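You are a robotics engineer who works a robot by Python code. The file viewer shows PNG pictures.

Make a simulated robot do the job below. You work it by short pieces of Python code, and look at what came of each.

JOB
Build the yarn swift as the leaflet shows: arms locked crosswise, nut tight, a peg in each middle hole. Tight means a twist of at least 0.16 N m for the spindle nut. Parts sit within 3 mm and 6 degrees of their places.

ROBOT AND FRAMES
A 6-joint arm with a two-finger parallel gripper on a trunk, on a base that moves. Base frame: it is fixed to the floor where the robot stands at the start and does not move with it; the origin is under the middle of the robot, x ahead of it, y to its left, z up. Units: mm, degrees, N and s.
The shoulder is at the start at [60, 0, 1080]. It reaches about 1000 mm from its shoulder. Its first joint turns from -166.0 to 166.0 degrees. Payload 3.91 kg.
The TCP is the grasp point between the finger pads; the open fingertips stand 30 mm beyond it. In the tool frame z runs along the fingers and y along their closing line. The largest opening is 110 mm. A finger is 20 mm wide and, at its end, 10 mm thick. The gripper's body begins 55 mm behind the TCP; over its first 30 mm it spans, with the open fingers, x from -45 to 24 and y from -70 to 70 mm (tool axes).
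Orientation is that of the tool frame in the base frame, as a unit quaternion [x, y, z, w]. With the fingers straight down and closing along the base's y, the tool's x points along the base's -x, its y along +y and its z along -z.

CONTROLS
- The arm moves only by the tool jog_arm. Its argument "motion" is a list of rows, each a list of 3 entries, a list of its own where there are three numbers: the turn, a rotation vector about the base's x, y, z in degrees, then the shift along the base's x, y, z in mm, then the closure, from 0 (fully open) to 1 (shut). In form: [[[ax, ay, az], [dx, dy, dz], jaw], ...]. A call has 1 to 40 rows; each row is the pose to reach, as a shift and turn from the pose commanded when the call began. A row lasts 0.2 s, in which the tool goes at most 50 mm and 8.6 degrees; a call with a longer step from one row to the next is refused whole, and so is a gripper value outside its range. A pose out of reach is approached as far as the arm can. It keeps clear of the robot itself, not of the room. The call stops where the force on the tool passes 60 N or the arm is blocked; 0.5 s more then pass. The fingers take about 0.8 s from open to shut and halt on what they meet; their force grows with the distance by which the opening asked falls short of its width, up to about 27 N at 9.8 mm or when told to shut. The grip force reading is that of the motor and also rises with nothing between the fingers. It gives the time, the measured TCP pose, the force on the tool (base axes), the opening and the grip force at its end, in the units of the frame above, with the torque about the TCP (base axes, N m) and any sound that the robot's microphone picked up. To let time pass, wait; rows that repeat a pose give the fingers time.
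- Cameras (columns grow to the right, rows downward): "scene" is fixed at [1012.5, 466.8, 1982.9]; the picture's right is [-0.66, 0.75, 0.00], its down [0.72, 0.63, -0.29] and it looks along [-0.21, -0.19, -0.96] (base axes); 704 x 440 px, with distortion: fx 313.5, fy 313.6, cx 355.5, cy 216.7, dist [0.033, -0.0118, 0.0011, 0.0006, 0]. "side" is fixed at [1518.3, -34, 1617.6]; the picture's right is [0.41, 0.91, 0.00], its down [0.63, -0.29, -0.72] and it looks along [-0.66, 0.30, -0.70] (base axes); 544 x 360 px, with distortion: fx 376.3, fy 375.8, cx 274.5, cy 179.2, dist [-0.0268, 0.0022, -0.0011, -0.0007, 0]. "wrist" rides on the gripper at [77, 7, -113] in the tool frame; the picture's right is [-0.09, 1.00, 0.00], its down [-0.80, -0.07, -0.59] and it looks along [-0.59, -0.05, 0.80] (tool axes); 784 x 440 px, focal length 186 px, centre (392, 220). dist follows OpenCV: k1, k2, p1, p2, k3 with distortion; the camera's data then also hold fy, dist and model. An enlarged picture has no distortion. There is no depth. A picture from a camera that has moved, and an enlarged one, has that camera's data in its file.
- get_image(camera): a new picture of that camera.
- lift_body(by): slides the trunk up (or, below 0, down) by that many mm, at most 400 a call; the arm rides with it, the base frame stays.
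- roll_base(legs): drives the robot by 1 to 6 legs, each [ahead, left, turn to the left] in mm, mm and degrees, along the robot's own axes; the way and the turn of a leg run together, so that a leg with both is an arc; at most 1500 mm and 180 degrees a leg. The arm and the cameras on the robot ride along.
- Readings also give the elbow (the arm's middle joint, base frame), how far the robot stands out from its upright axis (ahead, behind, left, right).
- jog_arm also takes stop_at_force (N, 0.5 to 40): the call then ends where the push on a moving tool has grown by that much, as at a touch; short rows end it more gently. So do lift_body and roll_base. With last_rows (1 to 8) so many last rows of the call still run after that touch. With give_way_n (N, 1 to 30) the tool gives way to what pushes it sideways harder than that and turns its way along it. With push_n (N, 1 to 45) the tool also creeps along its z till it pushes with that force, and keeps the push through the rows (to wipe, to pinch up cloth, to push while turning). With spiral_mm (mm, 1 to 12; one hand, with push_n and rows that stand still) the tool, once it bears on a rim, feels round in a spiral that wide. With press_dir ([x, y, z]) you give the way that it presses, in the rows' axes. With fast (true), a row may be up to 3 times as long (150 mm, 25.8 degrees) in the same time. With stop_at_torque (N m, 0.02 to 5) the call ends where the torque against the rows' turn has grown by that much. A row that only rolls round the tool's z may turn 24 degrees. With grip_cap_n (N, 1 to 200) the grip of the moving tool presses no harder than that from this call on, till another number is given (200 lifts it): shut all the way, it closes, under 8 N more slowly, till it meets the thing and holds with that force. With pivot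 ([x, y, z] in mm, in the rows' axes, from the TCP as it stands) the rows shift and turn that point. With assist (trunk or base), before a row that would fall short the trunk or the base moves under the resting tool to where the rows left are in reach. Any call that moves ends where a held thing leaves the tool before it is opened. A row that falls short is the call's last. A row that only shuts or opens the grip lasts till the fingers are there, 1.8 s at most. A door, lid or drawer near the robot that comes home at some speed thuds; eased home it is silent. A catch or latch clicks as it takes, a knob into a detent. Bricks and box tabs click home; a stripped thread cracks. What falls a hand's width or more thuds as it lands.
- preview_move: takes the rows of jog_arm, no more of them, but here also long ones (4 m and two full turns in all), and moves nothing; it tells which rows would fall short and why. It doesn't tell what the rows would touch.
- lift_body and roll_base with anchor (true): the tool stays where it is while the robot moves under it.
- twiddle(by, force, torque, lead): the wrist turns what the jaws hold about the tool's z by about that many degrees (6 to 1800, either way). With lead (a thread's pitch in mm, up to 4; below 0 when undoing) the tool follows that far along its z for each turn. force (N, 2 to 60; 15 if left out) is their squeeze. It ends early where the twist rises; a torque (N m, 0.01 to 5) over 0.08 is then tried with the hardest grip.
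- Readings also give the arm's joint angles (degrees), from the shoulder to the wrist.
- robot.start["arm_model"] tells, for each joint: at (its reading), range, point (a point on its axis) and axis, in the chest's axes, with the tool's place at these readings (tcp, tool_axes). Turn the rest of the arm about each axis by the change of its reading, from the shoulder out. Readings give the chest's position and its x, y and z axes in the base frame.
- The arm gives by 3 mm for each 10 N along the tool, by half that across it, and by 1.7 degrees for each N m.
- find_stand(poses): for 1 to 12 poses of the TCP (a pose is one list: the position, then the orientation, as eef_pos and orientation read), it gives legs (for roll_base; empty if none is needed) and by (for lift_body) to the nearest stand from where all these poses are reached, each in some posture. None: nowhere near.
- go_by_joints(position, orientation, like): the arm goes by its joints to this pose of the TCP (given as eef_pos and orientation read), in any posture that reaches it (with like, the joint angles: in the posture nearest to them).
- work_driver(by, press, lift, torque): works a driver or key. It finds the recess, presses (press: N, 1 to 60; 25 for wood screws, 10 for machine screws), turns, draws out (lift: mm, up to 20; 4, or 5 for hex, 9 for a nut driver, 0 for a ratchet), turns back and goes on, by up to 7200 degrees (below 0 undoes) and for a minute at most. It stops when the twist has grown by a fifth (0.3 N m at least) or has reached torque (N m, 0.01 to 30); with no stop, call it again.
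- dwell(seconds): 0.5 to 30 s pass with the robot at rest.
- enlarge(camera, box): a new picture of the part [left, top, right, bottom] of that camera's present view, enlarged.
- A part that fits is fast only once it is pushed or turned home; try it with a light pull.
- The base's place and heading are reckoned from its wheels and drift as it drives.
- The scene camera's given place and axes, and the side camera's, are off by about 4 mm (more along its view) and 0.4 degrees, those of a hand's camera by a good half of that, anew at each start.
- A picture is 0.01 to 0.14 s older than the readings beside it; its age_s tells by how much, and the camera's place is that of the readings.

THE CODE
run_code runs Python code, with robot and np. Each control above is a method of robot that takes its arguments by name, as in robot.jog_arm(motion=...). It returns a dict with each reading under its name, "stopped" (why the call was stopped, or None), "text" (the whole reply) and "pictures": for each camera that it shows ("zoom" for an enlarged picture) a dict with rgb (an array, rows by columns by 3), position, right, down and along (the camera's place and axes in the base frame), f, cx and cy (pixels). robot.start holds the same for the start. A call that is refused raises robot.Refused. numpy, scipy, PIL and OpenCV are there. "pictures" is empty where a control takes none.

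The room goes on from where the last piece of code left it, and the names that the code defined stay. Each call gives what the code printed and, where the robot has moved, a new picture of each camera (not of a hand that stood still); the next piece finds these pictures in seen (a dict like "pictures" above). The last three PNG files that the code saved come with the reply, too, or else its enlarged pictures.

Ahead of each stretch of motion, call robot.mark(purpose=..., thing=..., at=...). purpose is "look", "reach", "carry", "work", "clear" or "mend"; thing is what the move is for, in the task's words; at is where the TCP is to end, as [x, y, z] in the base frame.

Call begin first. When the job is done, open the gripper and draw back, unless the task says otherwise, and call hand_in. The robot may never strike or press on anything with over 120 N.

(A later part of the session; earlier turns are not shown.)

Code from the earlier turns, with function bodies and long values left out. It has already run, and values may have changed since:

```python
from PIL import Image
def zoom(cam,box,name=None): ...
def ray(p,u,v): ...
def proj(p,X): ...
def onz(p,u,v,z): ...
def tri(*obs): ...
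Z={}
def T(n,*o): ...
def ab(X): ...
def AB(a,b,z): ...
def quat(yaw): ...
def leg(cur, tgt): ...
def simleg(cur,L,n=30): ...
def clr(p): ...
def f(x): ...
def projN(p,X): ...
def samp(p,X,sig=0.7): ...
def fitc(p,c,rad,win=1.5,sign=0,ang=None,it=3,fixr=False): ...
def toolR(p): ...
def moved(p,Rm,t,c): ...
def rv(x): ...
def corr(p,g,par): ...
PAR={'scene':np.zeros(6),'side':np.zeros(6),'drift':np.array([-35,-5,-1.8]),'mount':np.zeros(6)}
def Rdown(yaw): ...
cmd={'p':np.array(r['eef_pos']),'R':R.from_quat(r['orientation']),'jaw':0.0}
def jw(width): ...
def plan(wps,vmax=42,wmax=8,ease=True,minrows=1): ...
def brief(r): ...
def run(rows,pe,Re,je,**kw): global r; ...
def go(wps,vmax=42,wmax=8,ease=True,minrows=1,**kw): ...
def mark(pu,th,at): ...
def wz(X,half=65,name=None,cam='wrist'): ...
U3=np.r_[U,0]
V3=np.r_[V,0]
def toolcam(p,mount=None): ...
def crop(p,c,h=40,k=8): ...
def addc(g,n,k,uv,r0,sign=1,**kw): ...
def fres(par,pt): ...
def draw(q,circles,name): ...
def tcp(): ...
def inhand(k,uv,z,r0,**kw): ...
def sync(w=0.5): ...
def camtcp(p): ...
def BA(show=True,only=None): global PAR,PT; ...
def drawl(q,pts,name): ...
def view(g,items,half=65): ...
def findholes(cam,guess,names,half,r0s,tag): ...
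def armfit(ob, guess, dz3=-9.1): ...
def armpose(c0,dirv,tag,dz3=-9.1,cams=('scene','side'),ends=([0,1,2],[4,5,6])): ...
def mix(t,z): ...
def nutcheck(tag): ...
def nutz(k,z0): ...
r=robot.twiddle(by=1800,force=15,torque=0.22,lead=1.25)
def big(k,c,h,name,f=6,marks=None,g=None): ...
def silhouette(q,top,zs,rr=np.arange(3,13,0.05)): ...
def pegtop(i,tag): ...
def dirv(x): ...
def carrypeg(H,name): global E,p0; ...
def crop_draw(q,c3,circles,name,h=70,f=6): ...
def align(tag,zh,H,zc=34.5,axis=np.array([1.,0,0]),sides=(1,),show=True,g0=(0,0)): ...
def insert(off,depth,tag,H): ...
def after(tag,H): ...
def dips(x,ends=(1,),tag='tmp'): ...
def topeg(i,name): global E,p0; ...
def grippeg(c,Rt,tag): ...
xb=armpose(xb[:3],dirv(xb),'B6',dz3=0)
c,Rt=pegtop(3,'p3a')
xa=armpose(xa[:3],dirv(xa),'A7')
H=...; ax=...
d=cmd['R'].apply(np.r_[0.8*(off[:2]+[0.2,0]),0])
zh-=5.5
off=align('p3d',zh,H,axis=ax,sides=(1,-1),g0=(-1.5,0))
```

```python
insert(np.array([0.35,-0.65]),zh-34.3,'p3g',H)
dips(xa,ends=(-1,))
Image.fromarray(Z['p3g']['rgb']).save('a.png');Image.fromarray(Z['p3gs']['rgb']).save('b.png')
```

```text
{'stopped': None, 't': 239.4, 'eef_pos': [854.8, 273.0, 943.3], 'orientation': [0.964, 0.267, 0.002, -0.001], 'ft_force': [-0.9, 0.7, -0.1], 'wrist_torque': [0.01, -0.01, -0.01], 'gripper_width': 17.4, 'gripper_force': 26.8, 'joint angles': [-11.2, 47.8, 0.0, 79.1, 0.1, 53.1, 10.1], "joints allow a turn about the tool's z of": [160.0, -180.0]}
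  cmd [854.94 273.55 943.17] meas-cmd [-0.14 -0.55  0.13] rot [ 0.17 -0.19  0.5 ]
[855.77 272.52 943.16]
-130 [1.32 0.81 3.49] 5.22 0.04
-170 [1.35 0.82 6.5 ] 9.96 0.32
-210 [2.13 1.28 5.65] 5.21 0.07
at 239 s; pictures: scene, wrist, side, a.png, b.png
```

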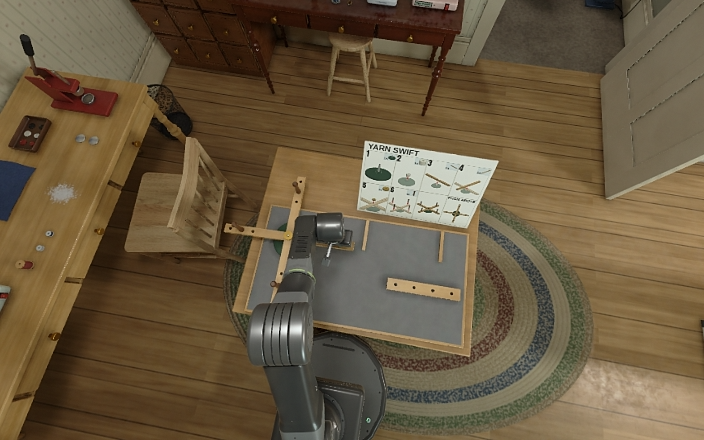

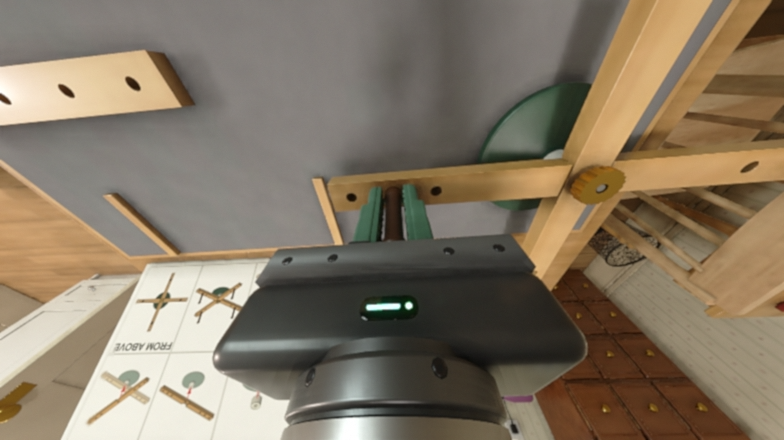

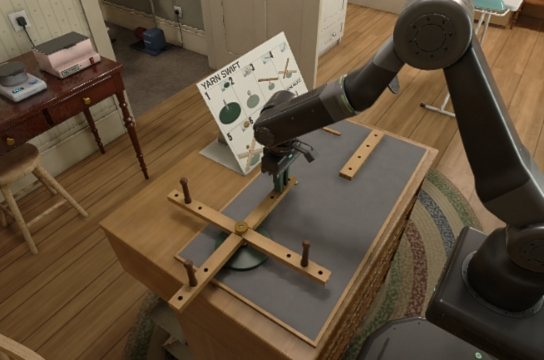

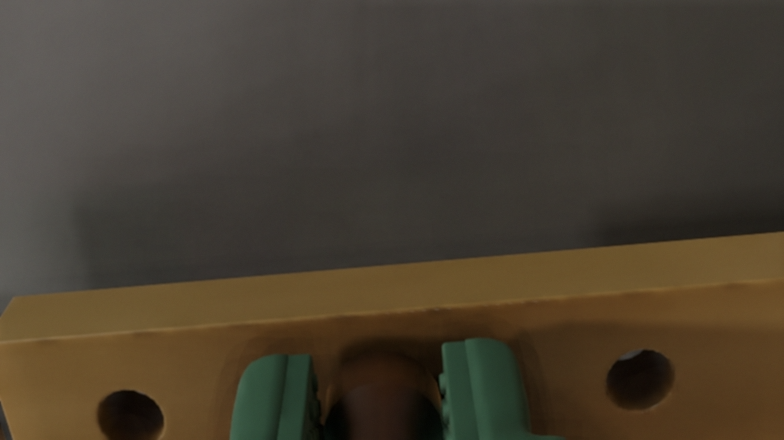

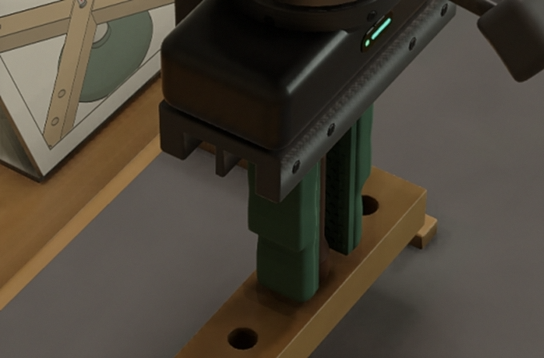

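```python
p0=cmd['p'].copy();E=p0+190*U3+110*V3;E[2]=1120
mark("clear","fourth peg",E)
run([[[0,0,0],[0,0,0],jw(38)]],cmd['p'],cmd['R'],jw(38))
go([(np.r_[p0[:2],1026],None,None),(mix(0.2,1075),None,jw(60)),(E,None,0.0)])
xa=armpose(xa[:3],dirv(xa),'A8');xb=armpose(xb[:3],dirv(xb),'B8',dz3=0)
for i,(x,s) in enumerate([(xb,-1),(xb,1),(xa,-1),(xa,1)]):
    Hh=x[:3]+s*170*dirv(x);top=Hh+[0,0,78];o=[]
    for cam in('scene','side'):
        k=f'fin{i}{cam}';Z[k]=wz(Hh+[0,0,45],half=50,cam=cam);q=corr(Z[k],cam,PAR)
        c,rad,e=fitc(q,top,5.95,sign=0,win=1.6,it=4);o.append((q,*projN(q,c)));print(i,cam,c-top,round(rad,2),round(e,2))
    X,e=tri(*o);print('  peg top - nominal',X-top,e)
im=np.vstack([np.hstack([Z[f'fin{i}side']['rgb'][:350] for i in p]) for p in((0,3),(2,1))]);Image.fromarray(im).save('a.png')
zoom('side',[150,160,350,315],'b.png');zoom('scene',[205,160,385,320],'c.png');
```

```text
{'stopped': None, 't': 240.0, 'eef_pos': [854.9, 272.8, 943.6], 'orientation': [0.964, 0.267, 0.002, -0.001], 'ft_force': [-0.4, 0.3, 0.1], 'mean force': [-0.05, 0.71, 0.22], 'wrist_torque': [0.01, -0.02, 0.0], 'gripper_width': 37.8, 'gripper_force': 0.1, 'joint angles': [-11.2, 47.8, 0.0, 79.1, 0.1, 53.2, 10.1], "joints allow a turn about the tool's z of": [160.0, -180.0]}
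  cmd [854.94 273.55 943.17] meas-cmd [-0.04 -0.75  0.43] rot [ 0.17 -0.19  0.5 ]
{'stopped': None, 't': 242.6, 'eef_pos': [852.0, 493.6, 1120.2], 'orientation': [0.964, 0.265, -0.001, -0.001], 'ft_force': [0.2, 0.9, -0.1], 'wrist_torque': [-0.04, 0.01, 0.04], 'gripper_width': 110.1, 'gripper_force': 0.0, 'joint angles': [11.0, 24.8, 0.0, 84.4, -0.1, 70.6, -12.1], "joints allow a turn about the tool's z of": [180.0, -160.0]}
  cmd [ 853.42  493.09 1120.  ] meas-cmd [-1.42  0.51  0.2 ] rot [0.08 0.14 0.28]
scene 0 [1049.8   -53.12  908.79] 5.26 0.086 True
scene 1 [1034.09  -20.77  908.79] 4.8 0.522 False
scene 2 [1008.55   15.21  908.79] 5.26 0.062 True
scene 4 [874.28 237.47 908.79] 5.32 0.062 True
scene 5 [853.02 270.95 908.79] 9.36 0.272 False
scene 6 [832.95 305.9  908.79] 5.28 0.052 True
side 0 [1049.79  -53.22  908.79] 5.3 0.074 True
side 1 [1027.83  -19.09  908.79] 9.59 0.215 False
side 2 [1008.43   15.24  908.79] 5.23 0.042 True
side 4 [874.04 237.62 908.79] 5.14 0.065 True
side 5 [852.69 271.83 908.79] 9.07 0.199 False
side 6 [832.76 306.01 908.79] 5.17 0.072 True
fit [941.32 126.4  908.78 121.14   0.  ] 0.3304746081454708
scene 0 [762.02  17.32 908.83] 5.22 0.061 True
scene 1 [796.21  38.29 908.83] 8.89 0.13 False
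scene 2 [830.38  58.77 908.83] 5.22 0.076 True
scene 4 [1052.37  193.28  908.83] 5.28 0.041 True
scene 5 [1083.75  214.37  908.83] 6.21 0.401 False
scene 6 [1120.75  234.81  908.83] 5.26 0.036 True
side 0 [761.59  17.38 908.83] 5.16 0.073 True
side 1 [795.26  38.47 908.83] 9.1 0.224 False
side 2 [829.98  58.82 908.83] 5.14 0.067 True
side 4 [1052.43  193.3   908.83] 5.18 0.062 True
side 5 [1086.41  214.41  908.83] 9.02 0.188 False
side 6 [1120.77  234.69  908.83] 5.19 0.041 True
fit [941.28 126.03 908.83  31.2    0.01] 0.2893872589776971
0 scene [-0.22 -0.67  0.  ] 6.01 0.12
0 side [-2.15  0.71  0.  ] 5.98 0.13
  peg top - nominal [0.29 0.37 2.39] [0.1, 0.1]
1 scene [ 0.04 -0.34  0.  ] 5.95 0.05
1 side [-1.22  1.    0.  ] 5.96 0.05
  peg top - nominal [-0.08  0.15  1.99] [0.1, 0.1]
2 scene [-0.29 -0.72  0.  ] 5.97 0.09
2 side [-1.78  0.36  0.  ] 5.97 0.04
  peg top - nominal [-0.33  0.27  2.14] [0.1, 0.1]
3 scene [-0.34 -0.92  0.  ] 5.97 0.05
3 side [-2.11  0.7   0.  ] 5.94 0.11
  peg top - nominal [ 0.01 -0.46  2.25] [0.1, 0.1]
at 243 s; pictures: scene, wrist, side, a.png, b.png, c.png
```

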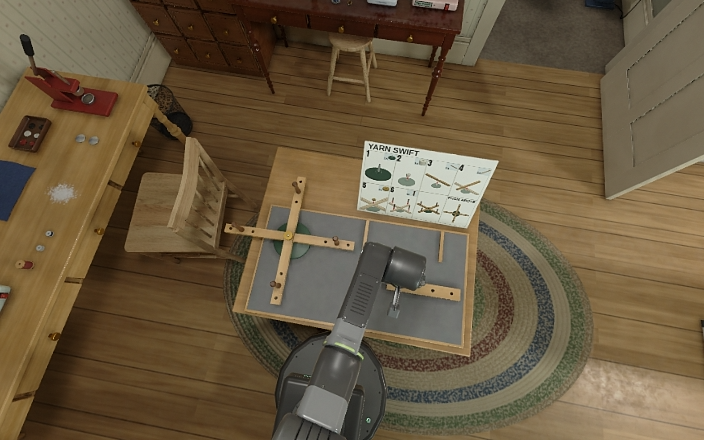

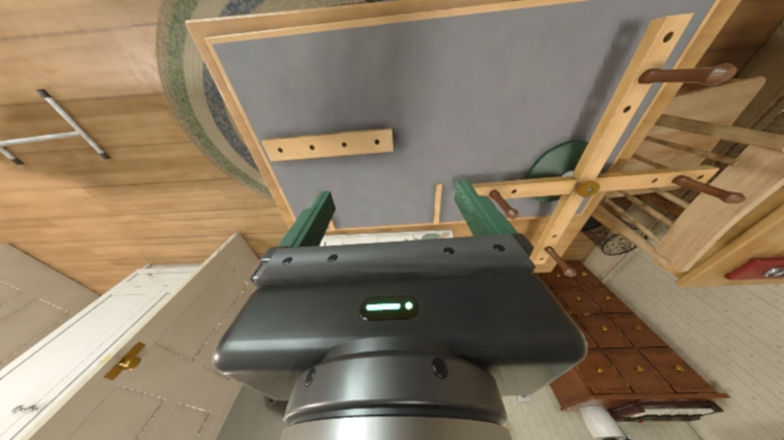

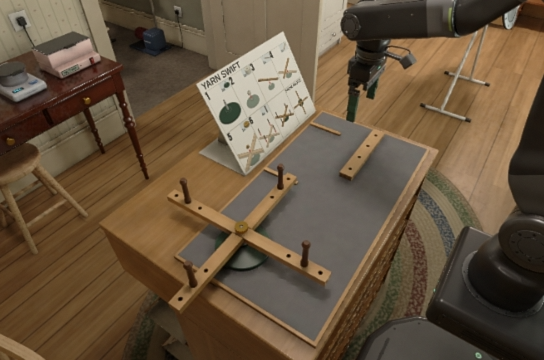

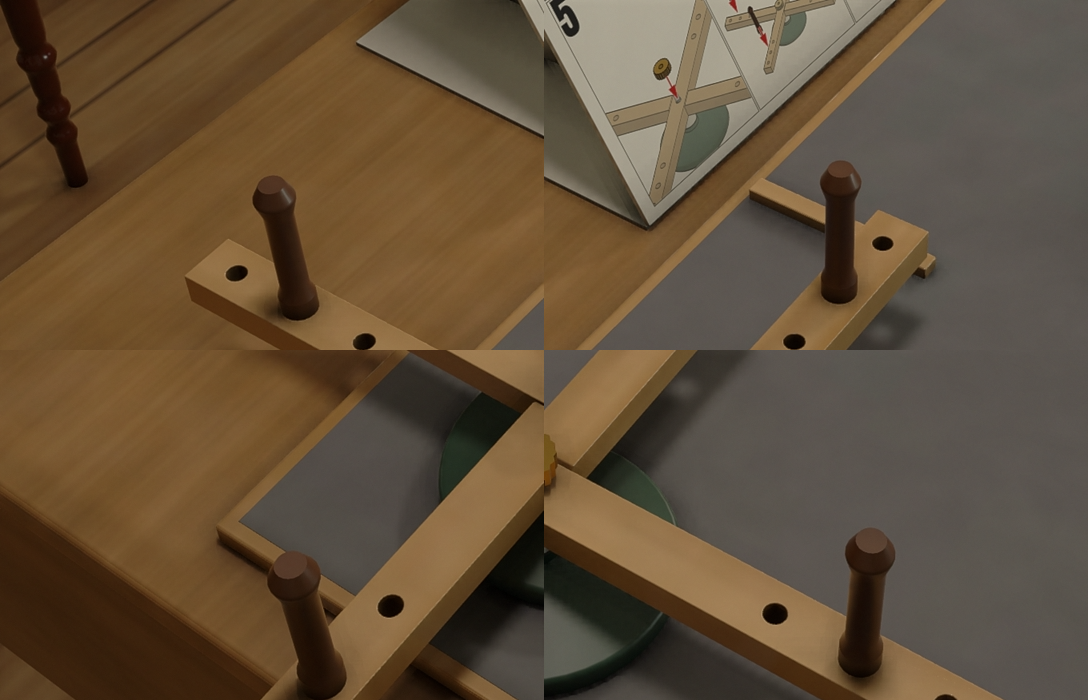

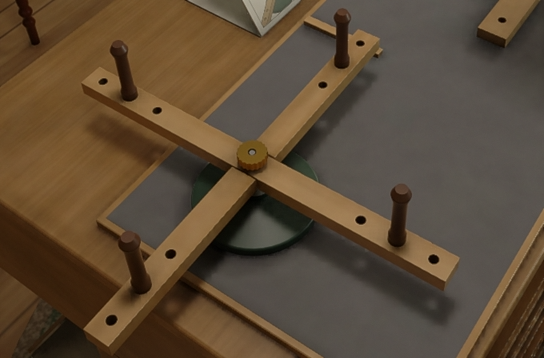

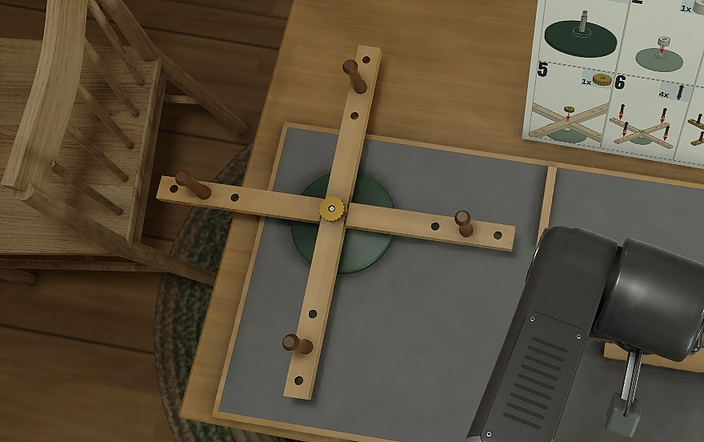

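Request:
hand_in()

```text
Handed in.
```

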